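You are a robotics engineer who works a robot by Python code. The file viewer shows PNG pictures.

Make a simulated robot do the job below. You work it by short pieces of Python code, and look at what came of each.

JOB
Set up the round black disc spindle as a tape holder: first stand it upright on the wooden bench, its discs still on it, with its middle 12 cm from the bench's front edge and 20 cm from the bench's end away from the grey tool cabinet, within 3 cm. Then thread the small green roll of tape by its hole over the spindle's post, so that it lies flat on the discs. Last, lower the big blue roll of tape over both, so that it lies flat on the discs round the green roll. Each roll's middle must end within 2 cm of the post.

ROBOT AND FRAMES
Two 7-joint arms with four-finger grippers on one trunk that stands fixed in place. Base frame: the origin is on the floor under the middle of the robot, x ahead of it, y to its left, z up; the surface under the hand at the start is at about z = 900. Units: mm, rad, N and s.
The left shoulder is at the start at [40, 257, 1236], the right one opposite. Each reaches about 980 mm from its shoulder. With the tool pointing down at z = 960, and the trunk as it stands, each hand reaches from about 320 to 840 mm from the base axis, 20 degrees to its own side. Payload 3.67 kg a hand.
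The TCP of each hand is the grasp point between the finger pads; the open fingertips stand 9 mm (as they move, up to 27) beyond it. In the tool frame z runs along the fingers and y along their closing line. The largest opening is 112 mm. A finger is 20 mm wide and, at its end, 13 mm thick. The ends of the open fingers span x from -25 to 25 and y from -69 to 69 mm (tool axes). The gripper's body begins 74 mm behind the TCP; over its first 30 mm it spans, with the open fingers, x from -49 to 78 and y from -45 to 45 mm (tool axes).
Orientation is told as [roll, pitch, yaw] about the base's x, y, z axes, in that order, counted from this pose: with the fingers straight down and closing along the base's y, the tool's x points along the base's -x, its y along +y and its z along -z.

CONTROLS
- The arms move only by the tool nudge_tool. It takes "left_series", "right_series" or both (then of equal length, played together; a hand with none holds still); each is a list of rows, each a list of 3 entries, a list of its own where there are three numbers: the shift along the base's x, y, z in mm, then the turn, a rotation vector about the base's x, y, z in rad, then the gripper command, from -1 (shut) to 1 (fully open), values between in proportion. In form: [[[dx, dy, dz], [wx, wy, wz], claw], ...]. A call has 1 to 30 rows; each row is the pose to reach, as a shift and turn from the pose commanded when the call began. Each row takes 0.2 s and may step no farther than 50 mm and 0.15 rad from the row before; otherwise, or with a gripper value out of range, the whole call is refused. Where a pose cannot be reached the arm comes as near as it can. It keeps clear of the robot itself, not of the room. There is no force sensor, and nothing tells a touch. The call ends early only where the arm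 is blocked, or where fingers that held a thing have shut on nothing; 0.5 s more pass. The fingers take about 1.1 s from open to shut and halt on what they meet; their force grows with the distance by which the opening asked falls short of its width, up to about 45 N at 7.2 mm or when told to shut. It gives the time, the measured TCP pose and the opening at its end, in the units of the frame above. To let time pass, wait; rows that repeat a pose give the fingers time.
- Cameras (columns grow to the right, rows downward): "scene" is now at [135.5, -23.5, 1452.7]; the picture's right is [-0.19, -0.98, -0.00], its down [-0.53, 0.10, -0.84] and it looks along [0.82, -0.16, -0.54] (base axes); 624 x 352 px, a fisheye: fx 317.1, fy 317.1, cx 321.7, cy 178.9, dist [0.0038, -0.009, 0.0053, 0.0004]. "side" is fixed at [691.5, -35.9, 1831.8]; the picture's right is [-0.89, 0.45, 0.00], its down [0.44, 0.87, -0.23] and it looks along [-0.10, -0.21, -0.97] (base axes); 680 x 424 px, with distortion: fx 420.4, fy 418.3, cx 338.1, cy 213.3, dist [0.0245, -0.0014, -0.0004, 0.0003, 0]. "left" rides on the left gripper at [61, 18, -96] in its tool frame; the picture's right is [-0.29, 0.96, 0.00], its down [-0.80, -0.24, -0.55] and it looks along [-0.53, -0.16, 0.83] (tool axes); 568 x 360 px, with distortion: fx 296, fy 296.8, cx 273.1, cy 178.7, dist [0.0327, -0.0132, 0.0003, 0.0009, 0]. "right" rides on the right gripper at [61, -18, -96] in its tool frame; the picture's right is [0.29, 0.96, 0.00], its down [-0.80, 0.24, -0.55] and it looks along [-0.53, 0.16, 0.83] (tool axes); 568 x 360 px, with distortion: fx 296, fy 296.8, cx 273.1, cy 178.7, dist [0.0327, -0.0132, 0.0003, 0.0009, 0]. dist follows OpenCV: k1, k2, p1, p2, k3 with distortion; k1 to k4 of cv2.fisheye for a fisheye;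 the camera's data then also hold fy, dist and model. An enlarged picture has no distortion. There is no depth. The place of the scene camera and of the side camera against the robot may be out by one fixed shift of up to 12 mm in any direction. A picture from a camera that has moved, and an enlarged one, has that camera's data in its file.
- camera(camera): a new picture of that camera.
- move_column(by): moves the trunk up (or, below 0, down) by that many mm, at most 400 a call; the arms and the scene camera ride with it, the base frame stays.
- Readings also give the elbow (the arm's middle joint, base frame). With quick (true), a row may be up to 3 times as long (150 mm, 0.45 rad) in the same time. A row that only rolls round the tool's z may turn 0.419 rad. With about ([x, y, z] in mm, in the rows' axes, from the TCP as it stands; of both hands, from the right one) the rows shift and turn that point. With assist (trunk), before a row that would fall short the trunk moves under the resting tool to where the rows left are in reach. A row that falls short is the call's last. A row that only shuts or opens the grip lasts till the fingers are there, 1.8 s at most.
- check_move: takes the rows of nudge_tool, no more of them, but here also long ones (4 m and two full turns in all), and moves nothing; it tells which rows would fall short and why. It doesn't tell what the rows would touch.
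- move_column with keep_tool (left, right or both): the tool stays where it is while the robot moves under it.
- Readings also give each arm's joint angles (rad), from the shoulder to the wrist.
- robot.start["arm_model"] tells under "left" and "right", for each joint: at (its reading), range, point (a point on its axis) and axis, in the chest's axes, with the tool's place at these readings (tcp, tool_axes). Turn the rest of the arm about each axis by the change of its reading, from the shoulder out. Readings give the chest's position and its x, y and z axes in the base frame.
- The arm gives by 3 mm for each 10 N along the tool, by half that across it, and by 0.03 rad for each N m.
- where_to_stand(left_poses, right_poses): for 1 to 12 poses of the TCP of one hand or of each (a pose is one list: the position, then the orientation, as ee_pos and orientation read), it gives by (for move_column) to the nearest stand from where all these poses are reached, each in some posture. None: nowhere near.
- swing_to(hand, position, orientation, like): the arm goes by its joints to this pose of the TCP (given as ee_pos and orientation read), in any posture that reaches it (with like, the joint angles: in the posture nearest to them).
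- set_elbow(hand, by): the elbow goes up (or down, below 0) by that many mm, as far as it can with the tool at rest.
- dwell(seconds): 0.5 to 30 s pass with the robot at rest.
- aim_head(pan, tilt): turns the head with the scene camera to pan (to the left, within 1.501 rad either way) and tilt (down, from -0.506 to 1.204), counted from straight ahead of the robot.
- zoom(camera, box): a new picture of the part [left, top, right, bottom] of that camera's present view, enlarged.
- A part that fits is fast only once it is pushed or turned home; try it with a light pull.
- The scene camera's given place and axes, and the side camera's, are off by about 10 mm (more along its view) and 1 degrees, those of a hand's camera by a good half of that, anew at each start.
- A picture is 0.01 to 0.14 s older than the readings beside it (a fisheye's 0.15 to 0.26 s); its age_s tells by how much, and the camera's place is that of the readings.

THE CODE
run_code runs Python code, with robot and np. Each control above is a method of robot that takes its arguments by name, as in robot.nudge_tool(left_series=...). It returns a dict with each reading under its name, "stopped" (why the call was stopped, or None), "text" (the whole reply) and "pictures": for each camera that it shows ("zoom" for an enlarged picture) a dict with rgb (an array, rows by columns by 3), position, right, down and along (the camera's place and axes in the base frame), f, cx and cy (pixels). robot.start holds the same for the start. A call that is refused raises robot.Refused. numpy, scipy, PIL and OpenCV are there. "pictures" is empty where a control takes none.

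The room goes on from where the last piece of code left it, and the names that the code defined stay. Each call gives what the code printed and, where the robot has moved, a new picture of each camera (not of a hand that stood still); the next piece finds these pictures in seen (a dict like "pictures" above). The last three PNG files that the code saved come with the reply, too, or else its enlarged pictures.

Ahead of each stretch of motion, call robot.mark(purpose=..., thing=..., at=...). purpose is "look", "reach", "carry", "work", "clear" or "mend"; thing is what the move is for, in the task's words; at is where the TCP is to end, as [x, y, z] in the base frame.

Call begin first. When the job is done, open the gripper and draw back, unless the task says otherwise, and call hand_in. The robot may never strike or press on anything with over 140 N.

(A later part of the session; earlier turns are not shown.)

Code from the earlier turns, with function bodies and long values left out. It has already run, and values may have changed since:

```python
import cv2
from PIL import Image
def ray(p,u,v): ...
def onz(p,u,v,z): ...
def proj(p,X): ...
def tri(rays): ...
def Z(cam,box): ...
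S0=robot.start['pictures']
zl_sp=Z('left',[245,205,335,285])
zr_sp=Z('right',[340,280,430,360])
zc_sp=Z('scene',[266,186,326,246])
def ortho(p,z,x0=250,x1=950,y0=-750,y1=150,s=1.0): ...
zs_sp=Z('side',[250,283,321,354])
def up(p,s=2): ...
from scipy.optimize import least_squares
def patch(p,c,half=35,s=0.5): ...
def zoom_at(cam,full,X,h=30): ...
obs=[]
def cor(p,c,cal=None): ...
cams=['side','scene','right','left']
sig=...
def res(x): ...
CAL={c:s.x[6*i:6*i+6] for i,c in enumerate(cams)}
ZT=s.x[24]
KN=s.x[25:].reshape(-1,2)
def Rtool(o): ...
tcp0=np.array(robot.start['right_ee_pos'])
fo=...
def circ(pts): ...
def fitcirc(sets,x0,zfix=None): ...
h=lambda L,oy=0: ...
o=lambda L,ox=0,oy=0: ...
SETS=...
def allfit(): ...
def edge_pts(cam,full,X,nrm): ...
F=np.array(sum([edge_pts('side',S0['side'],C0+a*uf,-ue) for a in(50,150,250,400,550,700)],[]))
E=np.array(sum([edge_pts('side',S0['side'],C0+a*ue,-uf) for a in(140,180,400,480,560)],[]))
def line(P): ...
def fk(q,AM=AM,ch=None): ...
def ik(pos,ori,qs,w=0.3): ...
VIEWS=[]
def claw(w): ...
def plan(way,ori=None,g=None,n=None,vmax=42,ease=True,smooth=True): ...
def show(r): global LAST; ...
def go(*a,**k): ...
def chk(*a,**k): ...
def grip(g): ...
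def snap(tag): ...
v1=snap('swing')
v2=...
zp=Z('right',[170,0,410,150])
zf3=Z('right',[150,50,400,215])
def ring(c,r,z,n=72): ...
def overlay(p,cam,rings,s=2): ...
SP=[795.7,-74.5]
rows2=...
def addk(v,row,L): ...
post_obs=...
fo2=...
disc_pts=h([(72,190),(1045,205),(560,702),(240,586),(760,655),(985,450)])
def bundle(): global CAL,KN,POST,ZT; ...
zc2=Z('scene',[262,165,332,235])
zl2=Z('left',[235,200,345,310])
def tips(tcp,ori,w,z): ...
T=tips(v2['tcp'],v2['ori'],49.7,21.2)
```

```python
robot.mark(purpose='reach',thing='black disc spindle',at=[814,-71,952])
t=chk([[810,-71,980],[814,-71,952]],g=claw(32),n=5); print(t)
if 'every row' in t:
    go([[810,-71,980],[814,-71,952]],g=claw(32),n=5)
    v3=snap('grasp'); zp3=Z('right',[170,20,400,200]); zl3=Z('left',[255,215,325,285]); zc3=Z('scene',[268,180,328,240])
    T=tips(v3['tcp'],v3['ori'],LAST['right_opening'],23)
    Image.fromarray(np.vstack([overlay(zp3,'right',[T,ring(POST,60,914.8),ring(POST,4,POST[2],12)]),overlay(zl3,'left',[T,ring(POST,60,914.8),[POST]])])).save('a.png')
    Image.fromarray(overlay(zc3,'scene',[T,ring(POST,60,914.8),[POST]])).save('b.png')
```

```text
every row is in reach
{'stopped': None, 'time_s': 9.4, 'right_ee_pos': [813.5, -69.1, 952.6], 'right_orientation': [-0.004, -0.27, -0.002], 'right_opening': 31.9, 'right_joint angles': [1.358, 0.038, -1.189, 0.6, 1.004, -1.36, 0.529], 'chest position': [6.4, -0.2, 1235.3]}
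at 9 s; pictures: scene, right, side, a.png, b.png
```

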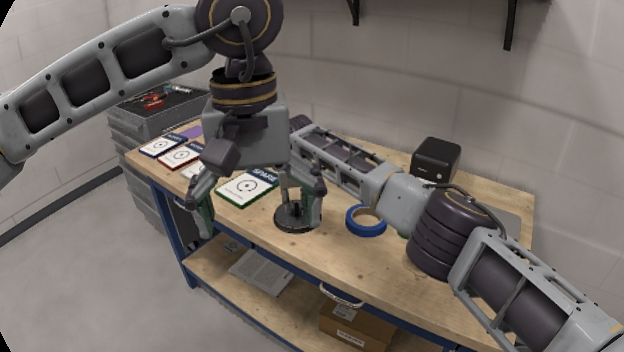

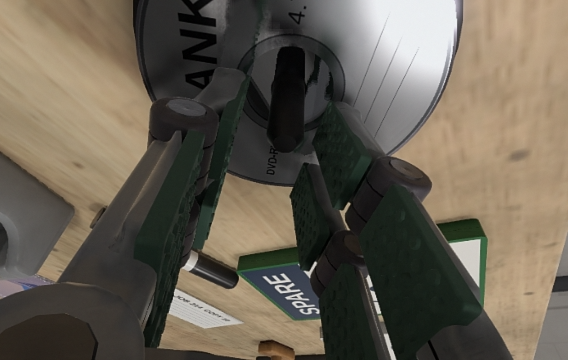

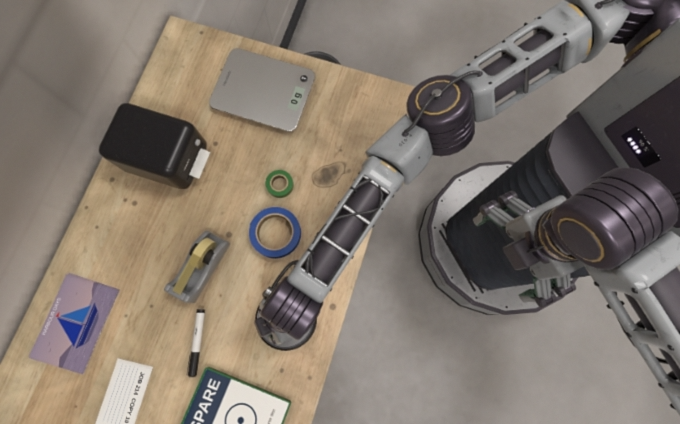

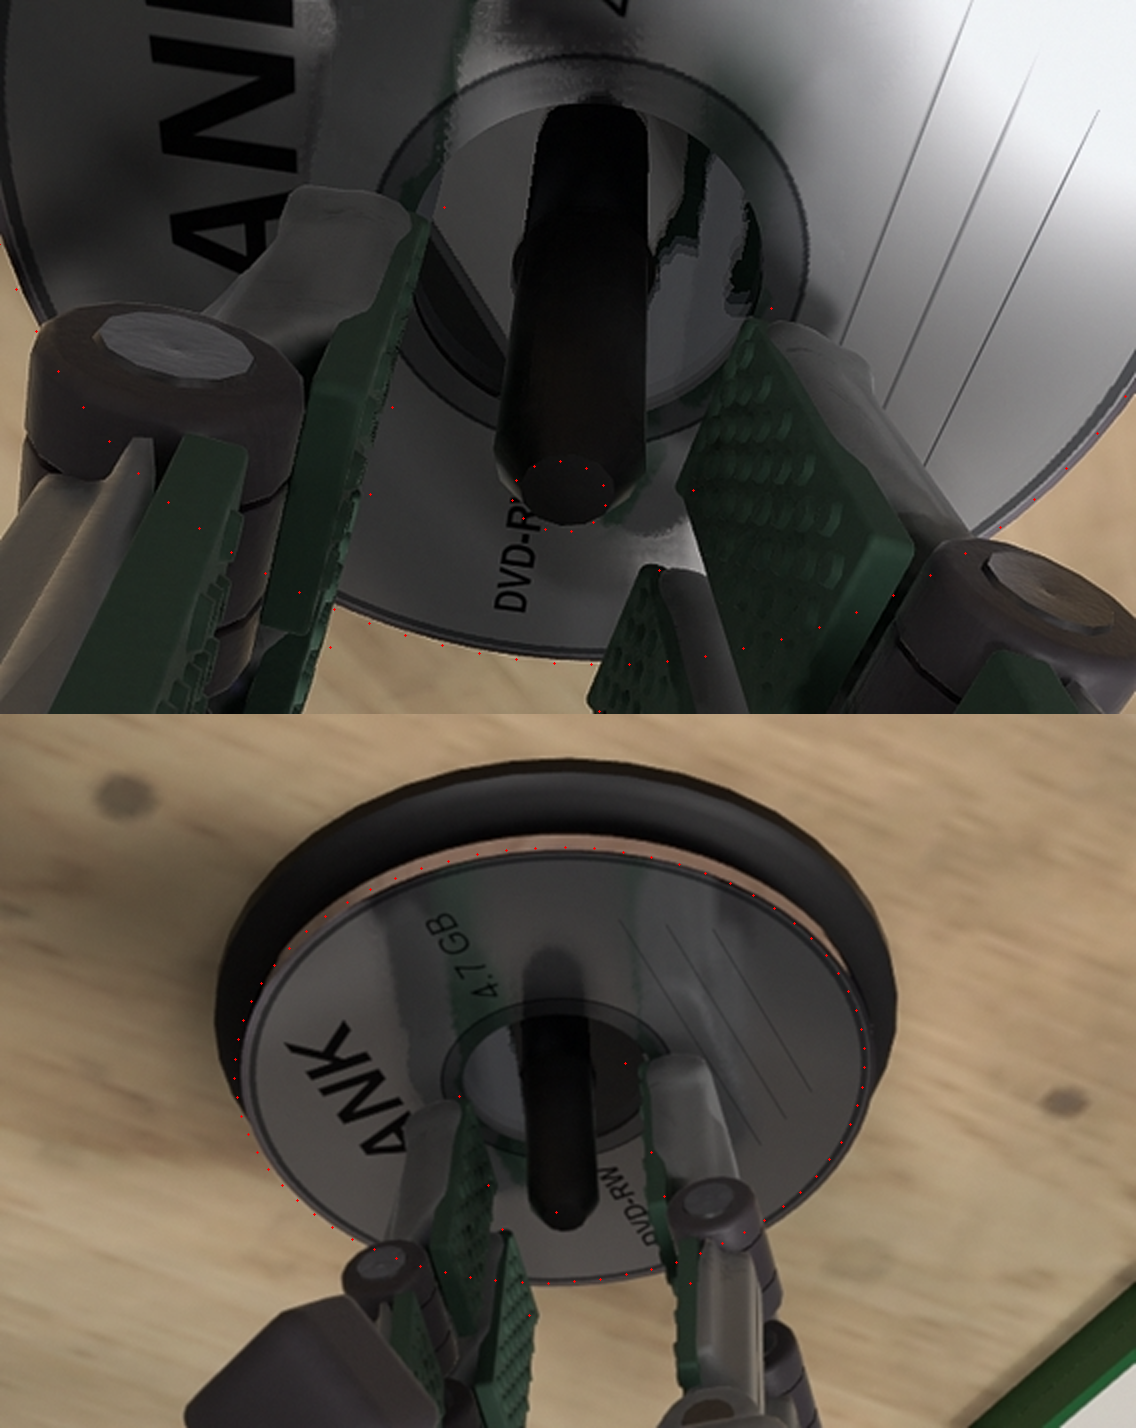

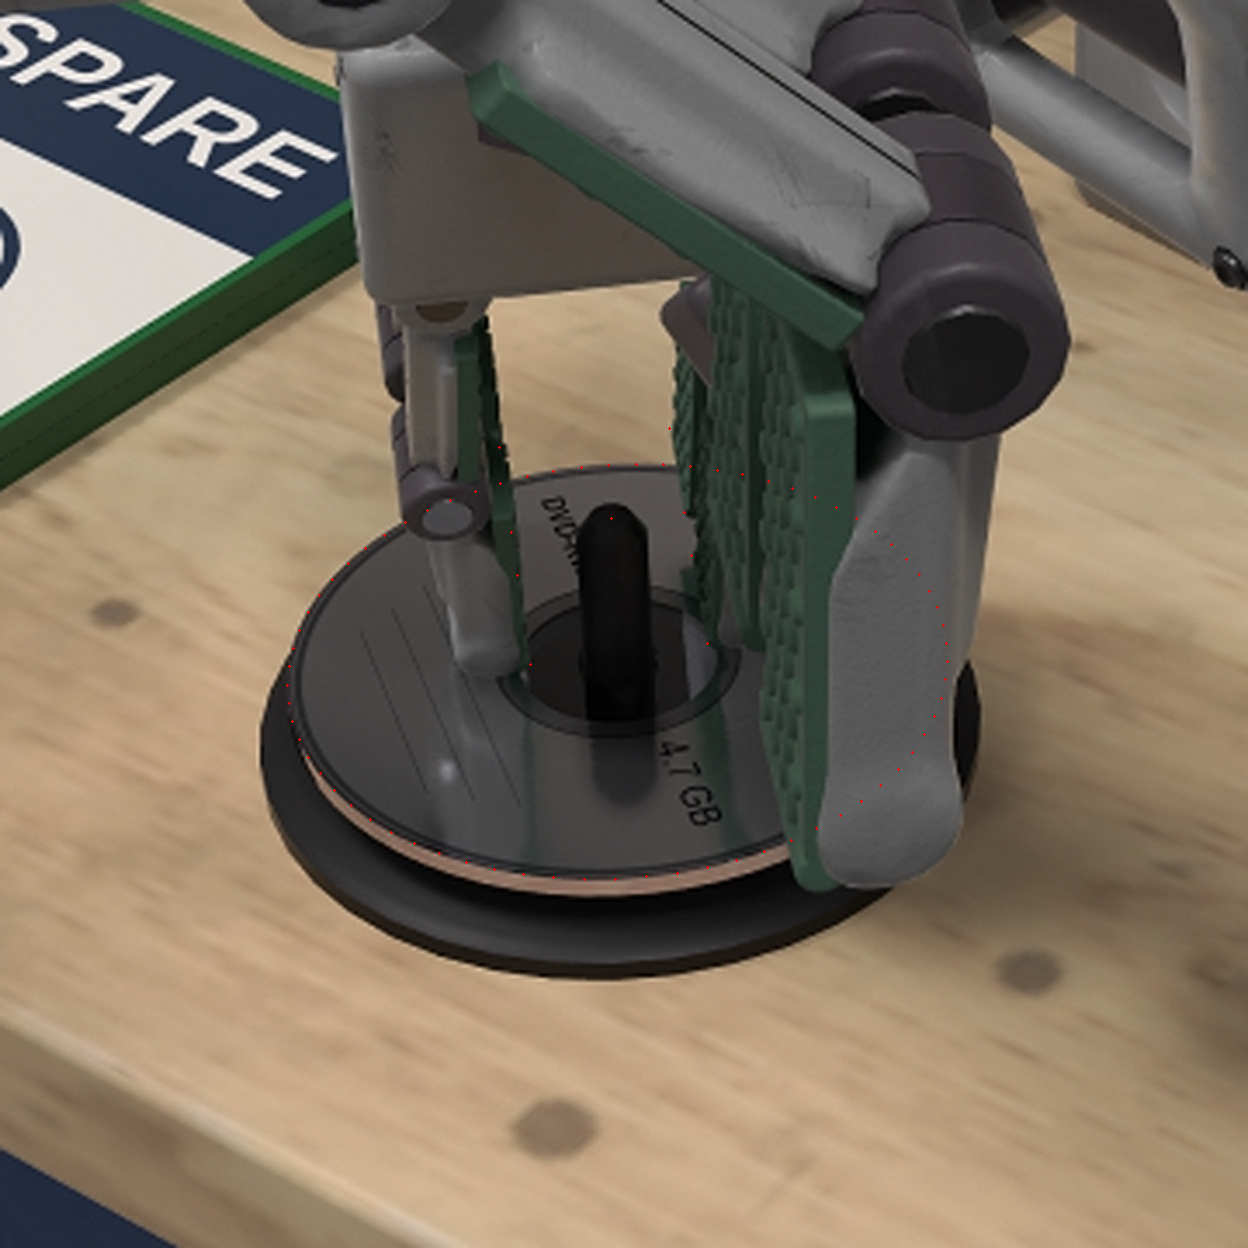

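```python
def mirror(r,z):
    o_,d=r; return np.array([o_[0],o_[1],2*z-o_[2]]),d*[1,1,-1]
def tri_xz(r1,r2):
    A=np.c_[r1[1][[0,2]],-r2[1][[0,2]]]; t=np.linalg.solve(A,(r2[0]-r1[0])[[0,2]]); return r1[0]+t[0]*r1[1],r2[0]+t[1]*r2[1]
a,b=tri_xz(ray(cor(zf3,'right'),352,328),mirror(ray(cor(zp,'right'),182,82),914.8))
print(Rtool(v2['ori']).T@(a-v2['tcp']),Rtool(v2['ori']).T@(b-v2['tcp']))
grip(-1)
v4=snap('closed'); zp4=Z('right',[170,20,400,220]); zl4=Z('left',[255,215,325,285])
T=tips(v4['tcp'],v4['ori'],LAST['right_opening'],23)
Image.fromarray(np.vstack([overlay(zp4,'right',[T,ring(POST,60,914.8),ring(POST,4,POST[2],12)]),overlay(zl4,'left',[T,ring(POST,60,914.8),[POST]])])).save('a.png')
```

```text
[-28.367   24.8208  27.2462] [-28.4654 -26.2307  27.3753]
{'stopped': None, 'time_s': 10.7, 'right_ee_pos': [813.8, -70.5, 951.8], 'right_orientation': [-0.004, -0.27, -0.002], 'right_opening': 13.1, 'right_joint angles': [1.354, 0.047, -1.19, 0.616, 1.002, -1.363, 0.536], 'chest position': [6.6, -0.1, 1235.3]}
at 11 s; pictures: scene, right, side, a.png
```

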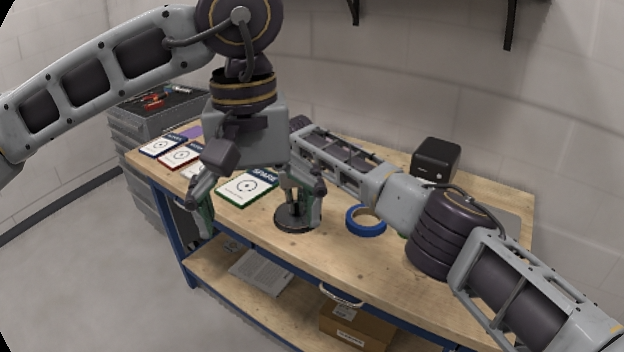

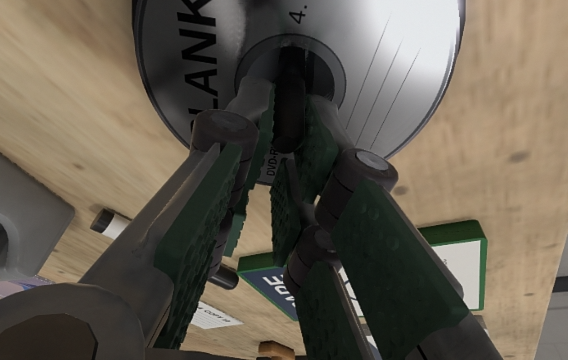

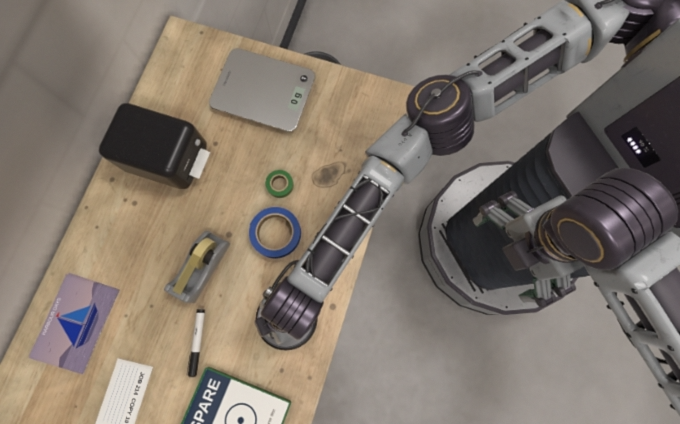

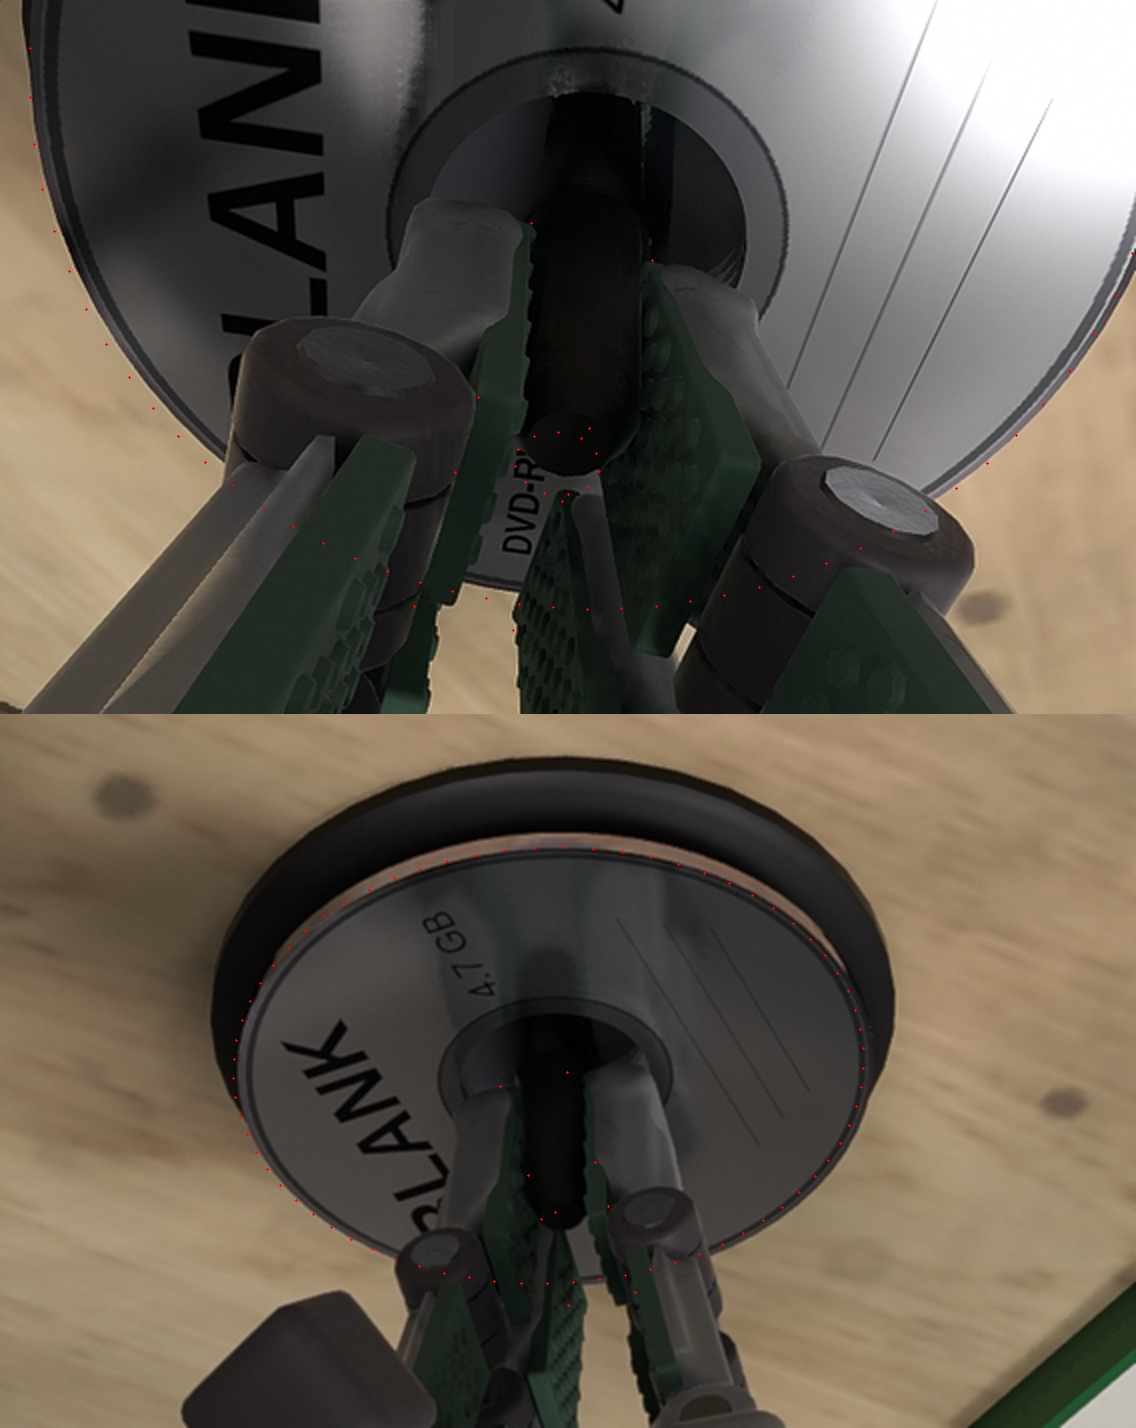

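```python
CAL1={'side':np.array([1.0541,0.4231,5.6535,-0.0025,-0.0008,0.0043])}
def recal(P): return np.array([onz(cor(S0['side'],'side'),*proj(cor(S0['side'],'side',CAL1),[*p,905.2254])[0],ZT)[:2] for p in P])
mf,df,e1=line(recal(F)); me,de,e2=line(recal(E))
t=np.linalg.solve(np.c_[df,-de],me-mf); CORNER=mf+t[0]*df; TARGET=CORNER+200*df+120*de; print(CORNER,TARGET,TARGET-POST[:2])
PL=np.r_[np.array([814,-70.5])+TARGET-POST[:2],952]; print(PL)
robot.mark(purpose='carry',thing='black disc spindle',at=PL.tolist())
go([[814,-71,975],[806,-73,1000]],n=4)
v5=snap('lift'); zp5=Z('right',[170,20,400,220]); zc5=Z('scene',[260,160,335,235])
Image.fromarray(np.vstack([up(zp4),up(zp5)])).save('a.png'); Image.fromarray(zc5['rgb']).save('b.png')
print(chk([[770,-100,1015],[PL[0],PL[1],1015],[PL[0],PL[1],962]],n=16))
```

```text
[ 284.6015 -420.7759] [ 511.0624 -364.6106] [-293.9842 -294.6808]
[ 520.0158 -365.1808  952.    ]
{'stopped': None, 'time_s': 12.0, 'right_ee_pos': [804.7, -73.5, 999.2], 'right_orientation': [-0.004, -0.268, -0.002], 'right_opening': 13.1, 'right_joint angles': [1.401, 0.11, -1.197, 0.74, 1.04, -1.45, 0.581], 'chest position': [6.6, -0.2, 1234.9]}
every row is in reach
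at 12 s; pictures: scene, right, side, a.png, b.png
```

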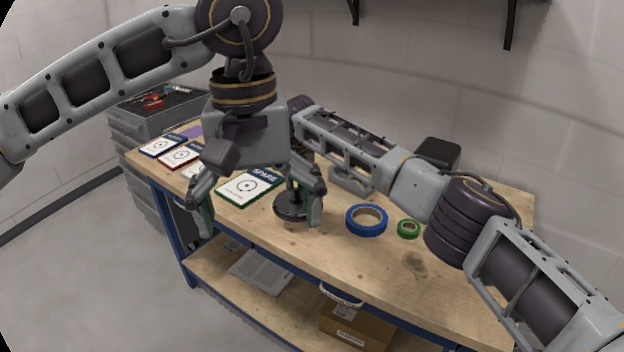

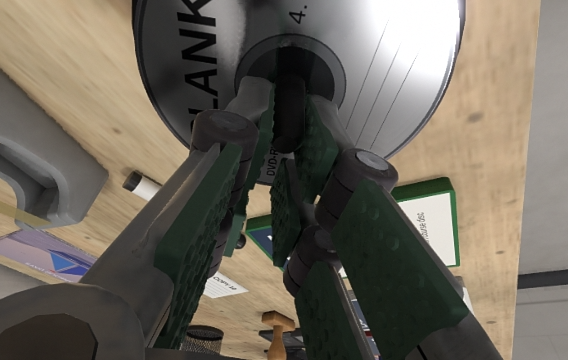

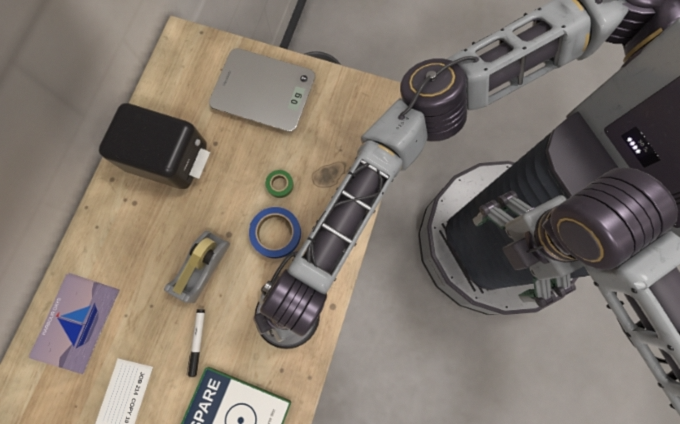

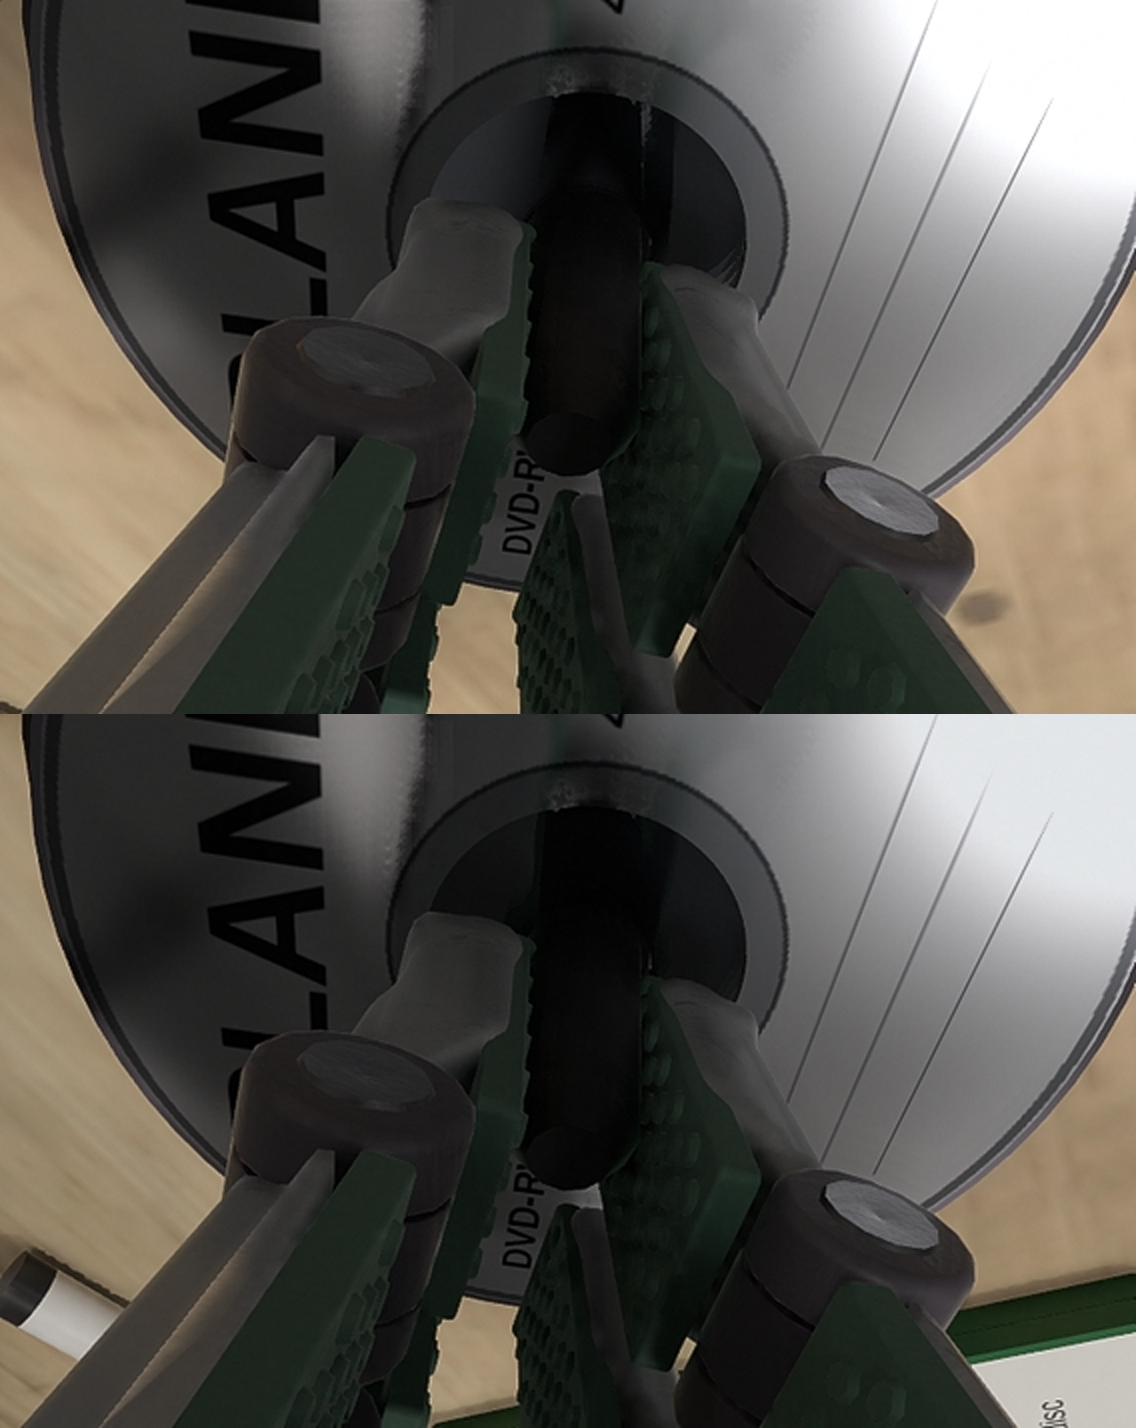

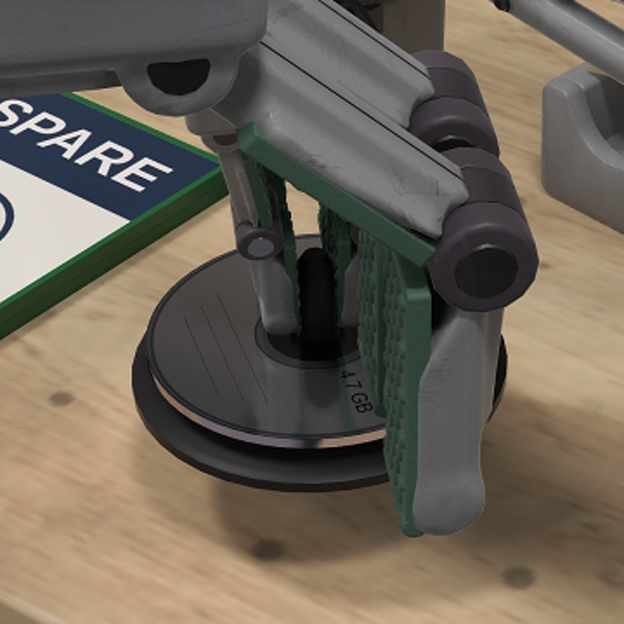

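```python
go([[770,-100,1015],[PL[0],PL[1],1015],[PL[0],PL[1],960]],n=16)
v6=snap('place'); zp6=Z('right',[120,0,480,220])
SP2=TARGET
zc6=zoom_at('scene',cor(robot.camera(camera='scene')['pictures']['scene'],'scene'),[*SP2,930],h=48)
zs6=zoom_at('side',cor(S0['side'],'side'),[*SP2,930],h=60)
T=tips(v6['tcp'],v6['ori'],LAST['right_opening'],23)
Image.fromarray(overlay(zc6,'scene',[T,ring(SP2,60,922.8)])).save('a.png');Image.fromarray(overlay(zs6,'side',[T,ring(SP2,60,922.8)])).save('b.png')
```

```text
{'stopped': None, 'time_s': 16.2, 'right_ee_pos': [519.7, -365.7, 961.1], 'right_orientation': [0.001, -0.268, -0.002], 'right_opening': 13.1, 'right_joint angles': [0.953, 1.367, -1.058, 2.093, 1.241, -1.342, 0.721], 'chest position': [5.0, -1.7, 1233.5]}
at 16 s; pictures: scene, right, side, a.png, b.png
```

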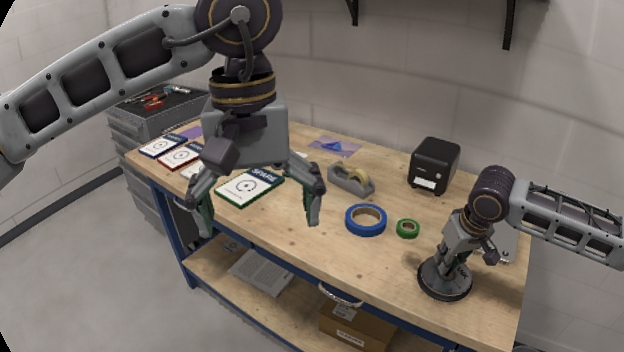

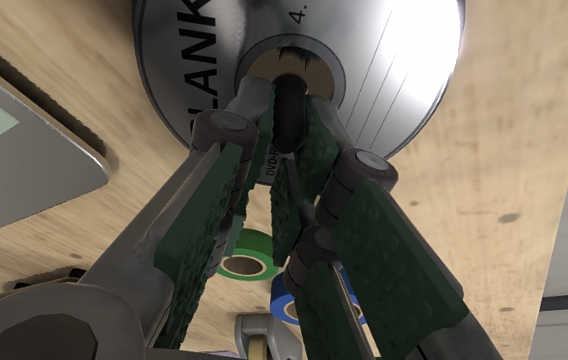

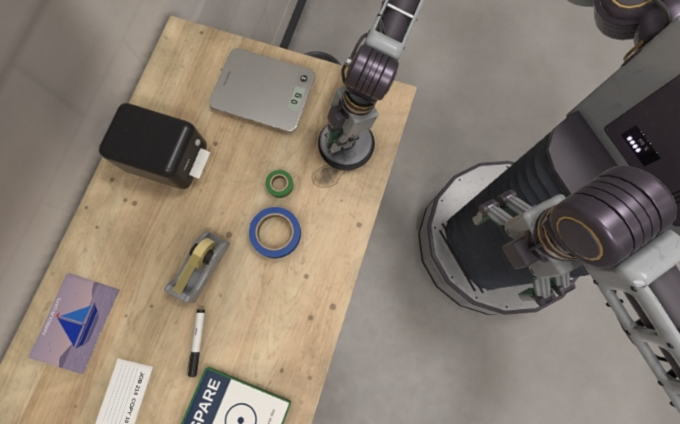

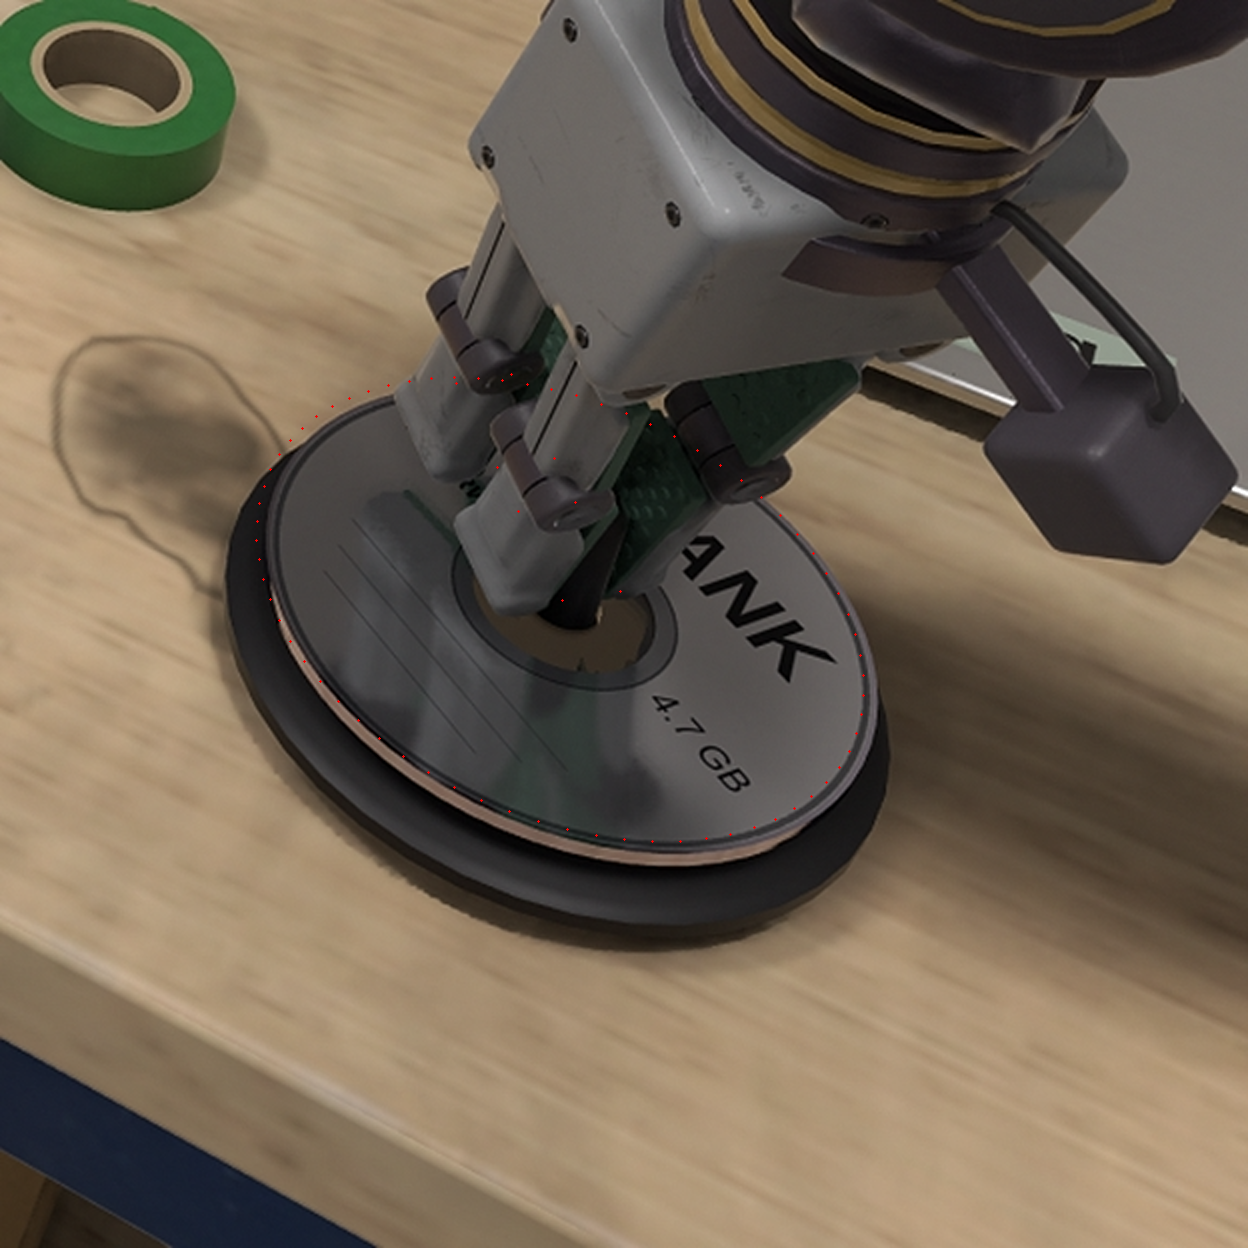

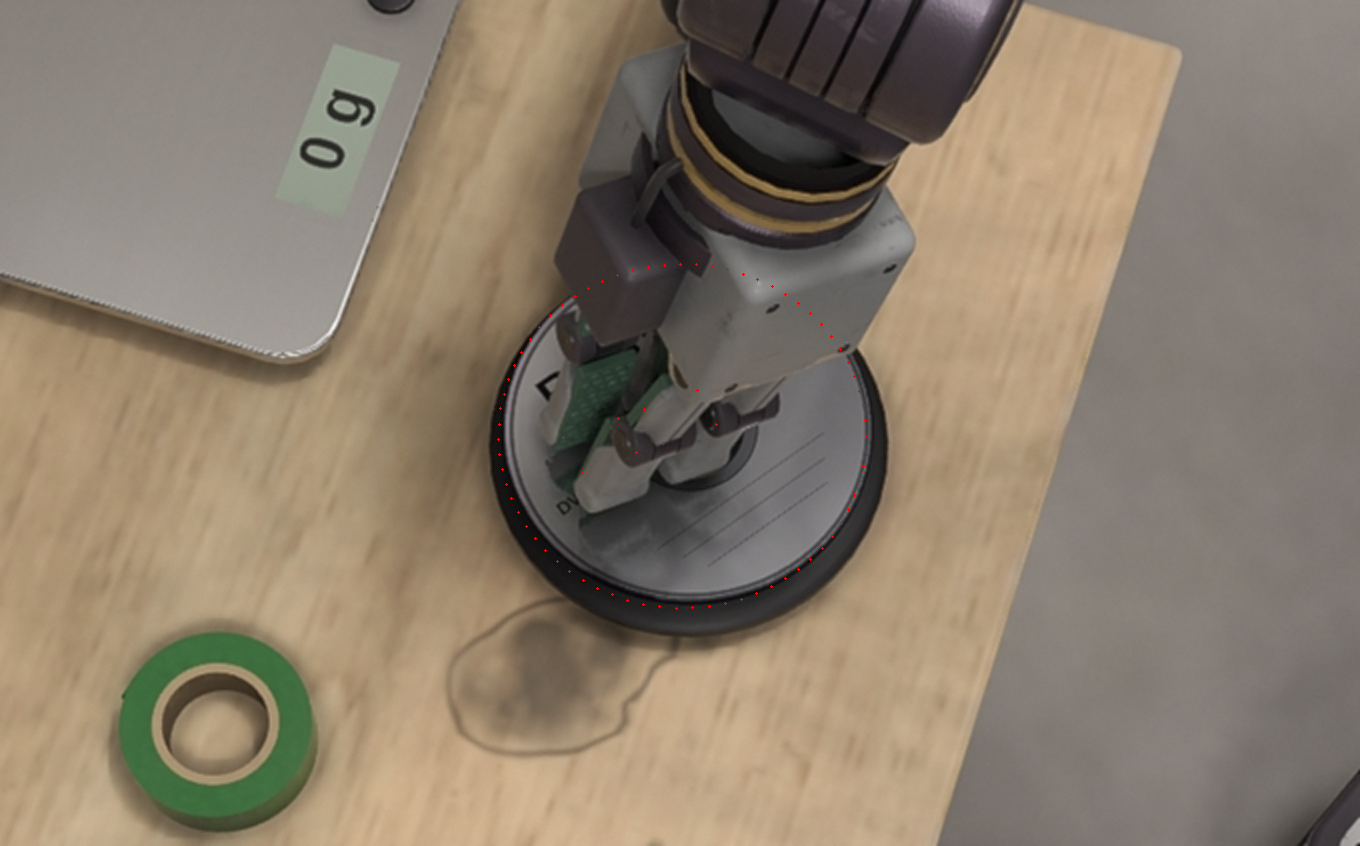

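```python
go([[PL[0]+1.5,PL[1]+1.5,950]],n=4)
v7=snap('down'); zp7=Z('right',[170,20,400,220])
robot.mark(purpose='clear',thing='black disc spindle',at=[521,-364,950])
grip(claw(42))
robot.mark(purpose='reach',thing='small green roll of tape',at=[685,-347,928])
W=[[522,-364,1015],[685,-347,1015],[685,-347,972]]
t=chk(W,ori=[0,0,.5],g=claw(84),n=11); print(t)
if 'every row' in t:
    go(W,ori=[0,0,.5],g=claw(84),n=11)
    v8=snap('pregreen'); zp8=Z('right',[90,20,450,260])
    SC=robot.camera(camera='scene')['pictures']['scene']
    zc8=zoom_at('scene',cor(SC,'scene'),[685,-347,945],h=35); zs8=zoom_at('side',cor(S0['side'],'side'),[685,-347,945],h=36)
    zc8s=zoom_at('scene',cor(SC,'scene'),[*SP2,925],h=35); zs8s=zoom_at('side',cor(S0['side'],'side'),[*SP2,925],h=36)
    GR=[688.7,-346.6]
    T=tips(v8['tcp'],v8['ori'],LAST['right_opening'],16)
    Image.fromarray(overlay(zp8,'right',[T,ring(GR,31,916.3),ring(GR,17.4,916.3)])).save('a.png')
    Image.fromarray(overlay(zc8,'scene',[T,ring(GR,31,916.3)])).save('b.png');Image.fromarray(overlay(zs8,'side',[T,ring(GR,31,916.3)])).save('c.png')
```

```text
{'stopped': None, 'time_s': 17.2, 'right_ee_pos': [522.9, -363.8, 951.0], 'right_orientation': [-0.001, -0.268, -0.002], 'right_opening': 13.1, 'right_joint angles': [0.941, 1.358, -1.066, 2.086, 1.223, -1.33, 0.726], 'chest position': [4.9, -1.7, 1233.6]}
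{'stopped': None, 'time_s': 18.0, 'right_ee_pos': [522.3, -363.2, 950.1], 'right_orientation': [-0.001, -0.267, -0.002], 'right_opening': 41.9, 'right_joint angles': [0.941, 1.354, -1.066, 2.082, 1.223, -1.33, 0.726], 'chest position': [4.9, -1.6, 1233.5]}
every row is in reach
{'stopped': None, 'time_s': 20.8, 'right_ee_pos': [685.0, -347.2, 971.2], 'right_orientation': [0.006, 0.0, 0.5], 'right_opening': 85.3, 'right_joint angles': [1.239, 0.764, -1.124, 1.251, 1.279, -1.688, -0.086], 'chest position': [6.4, -1.6, 1235.1]}
at 21 s; pictures: scene, right, side, a.png, b.png, c.png
```

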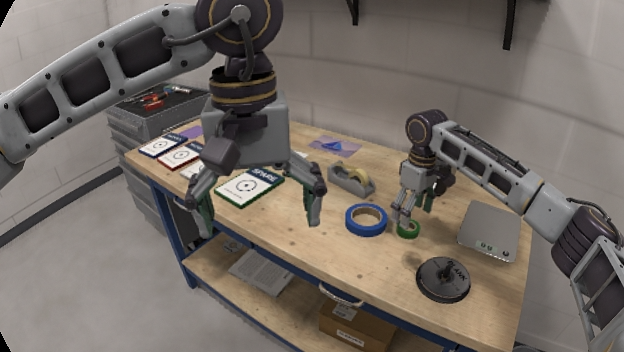

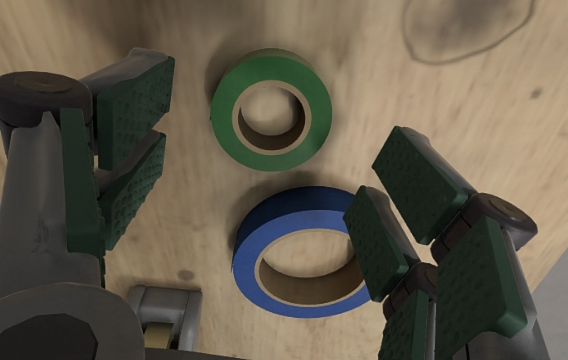

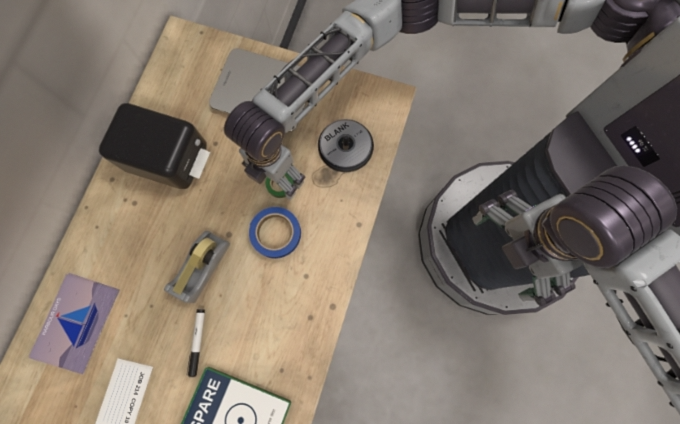

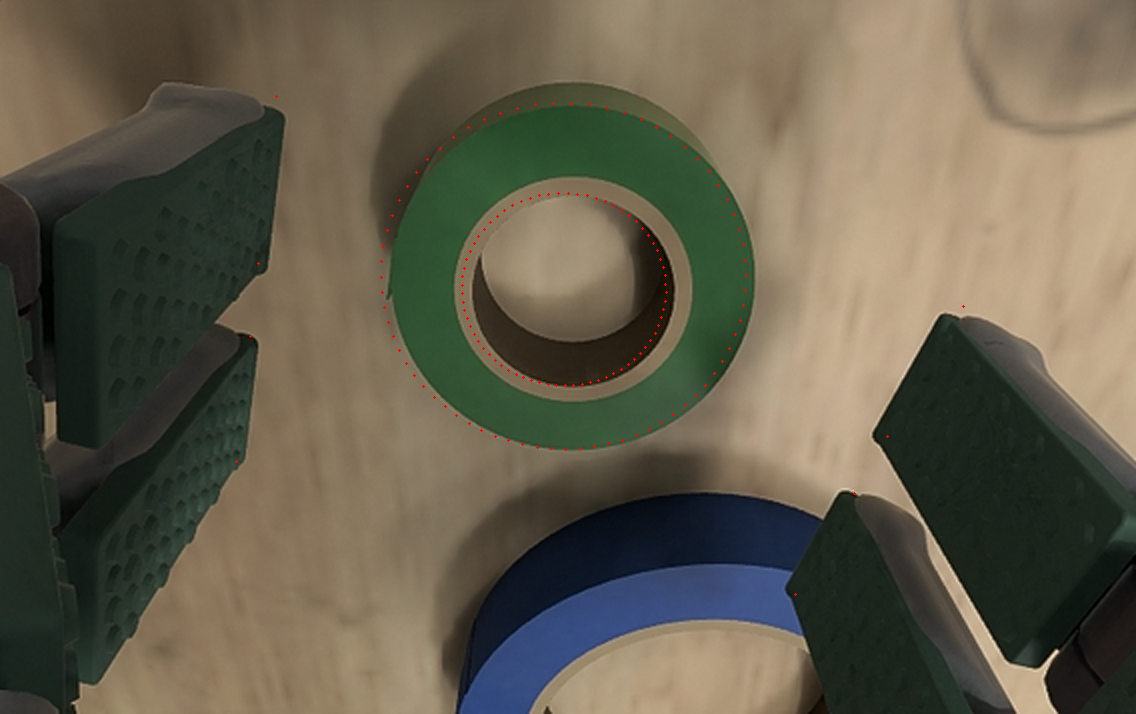

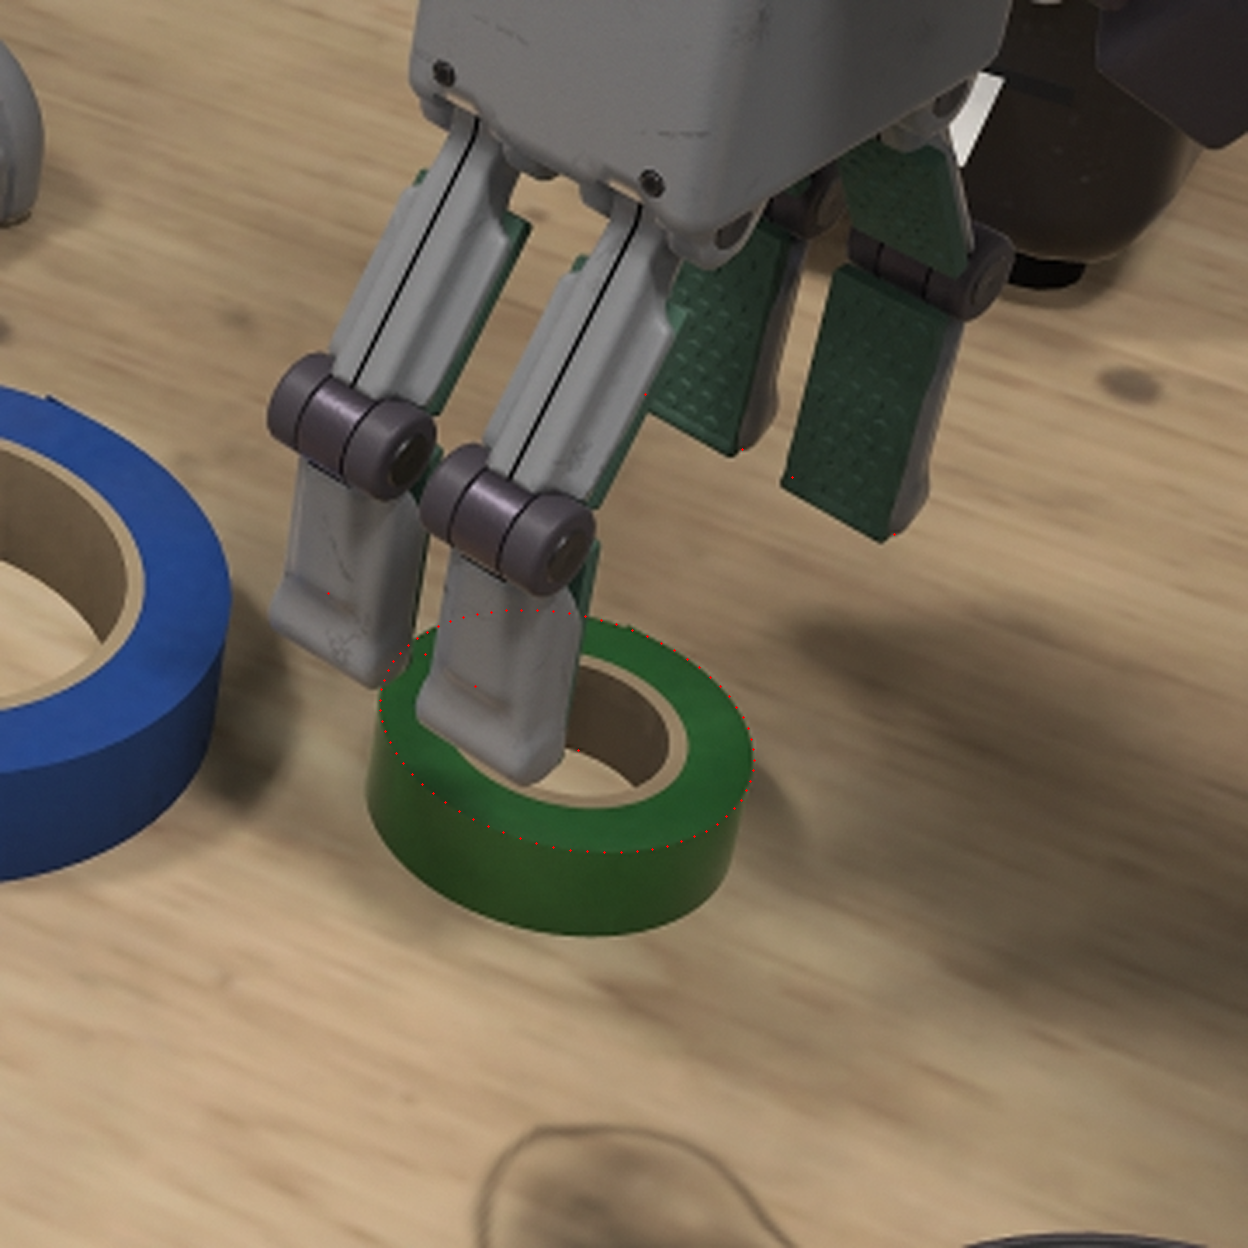

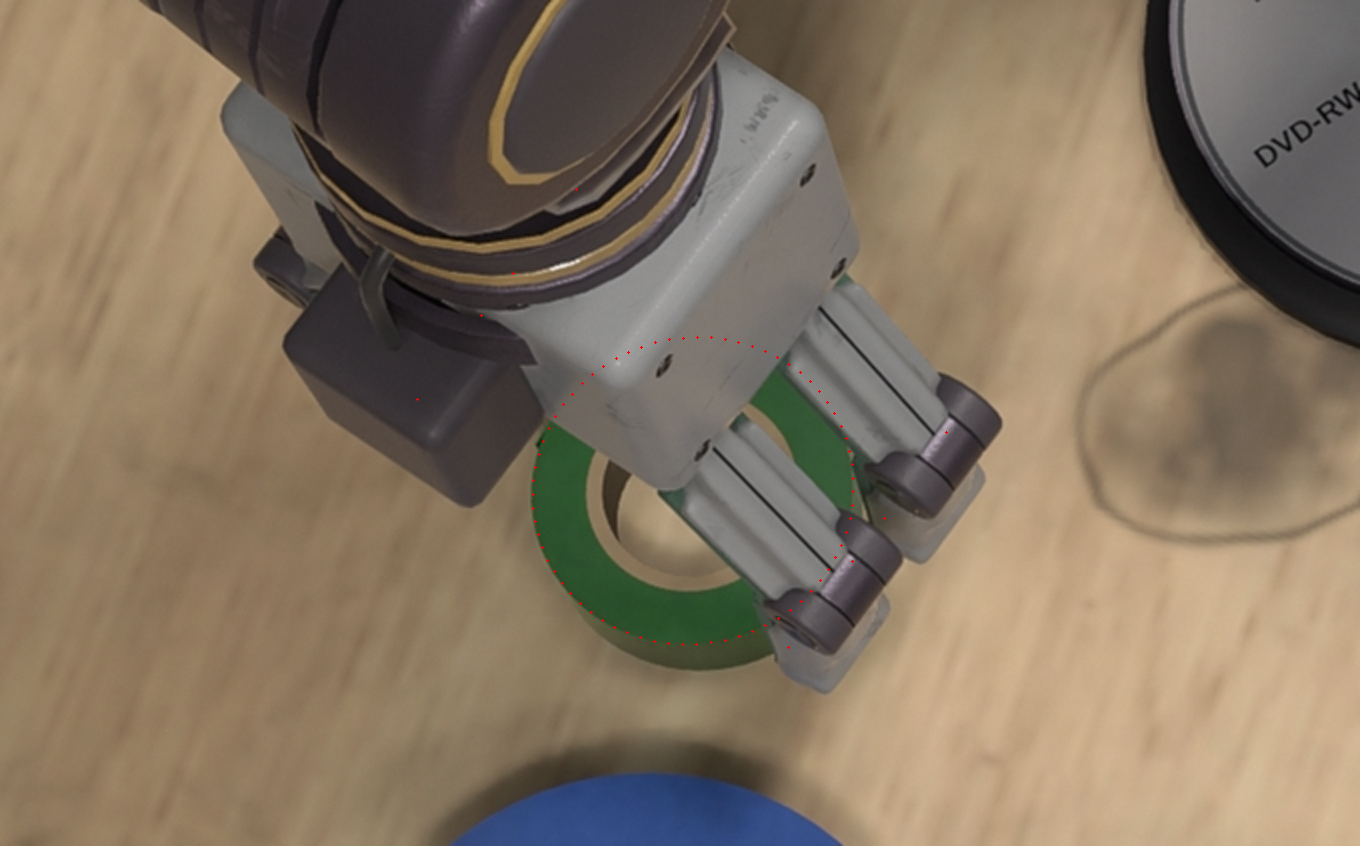

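```python
H=lambda uv:(uv[0]/2-.25,uv[1]/2-.25)
g8=fitcirc([('right',zp8,h([(391,275),(755,275),(573,105),(573,450)]))],[688,-346,31,916],zfix=916.3); print(g8)
Rt=Rtool(v8['ori']); q=cor(zp8,'right'); q['position']=q['position']+np.r_[np.array(GR)-g8[0][:2],0]
PP=[]
for a,b in(((285,112),(884,543)),((268,271),(779,485)),((258,341),(733,458))):
    X,e=tri([ray(q,*H(a)),ray(cor(zc8,'scene'),*H(b))]); PP.append(X); print(X,np.round(e,2),Rt.T@(X-v8['tcp']),Rt.T@(X-[*GR,916.3]))
print(np.linalg.norm(PP[0]-PP[1]),np.linalg.norm(PP[0]-PP[2]))
Image.fromarray(overlay(zc8s,'scene',[ring(SP2,60,914.8),ring(SP2,4,946.8,12)])).save('a.png');Image.fromarray(overlay(zs8s,'side',[ring(SP2,60,914.8),ring(SP2,4,946.8,12)])).save('b.png')
```

```text
(array([ 687.7725, -345.1906,   30.9711,  916.    ]), np.float64(0.006895321093999485))
[ 686.3002 -396.7576  950.9362] [0.33 0.33] [ 22.6182 -44.235   19.9988] [ 26.1529 -42.6583 -34.8927]
[ 703.9318 -386.8256  950.9086] [0.02 0.02] [  2.3833 -43.972   20.028 ] [  5.918  -42.3953 -34.8636]
[ 712.5762 -382.3015  951.0882] [0.35 0.35] [ -7.3718 -44.1451  19.8473] [ -3.8371 -42.5684 -35.0442]
20.236572568302574 29.990528659619663
at 21 s; pictures: a.png, b.png
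```

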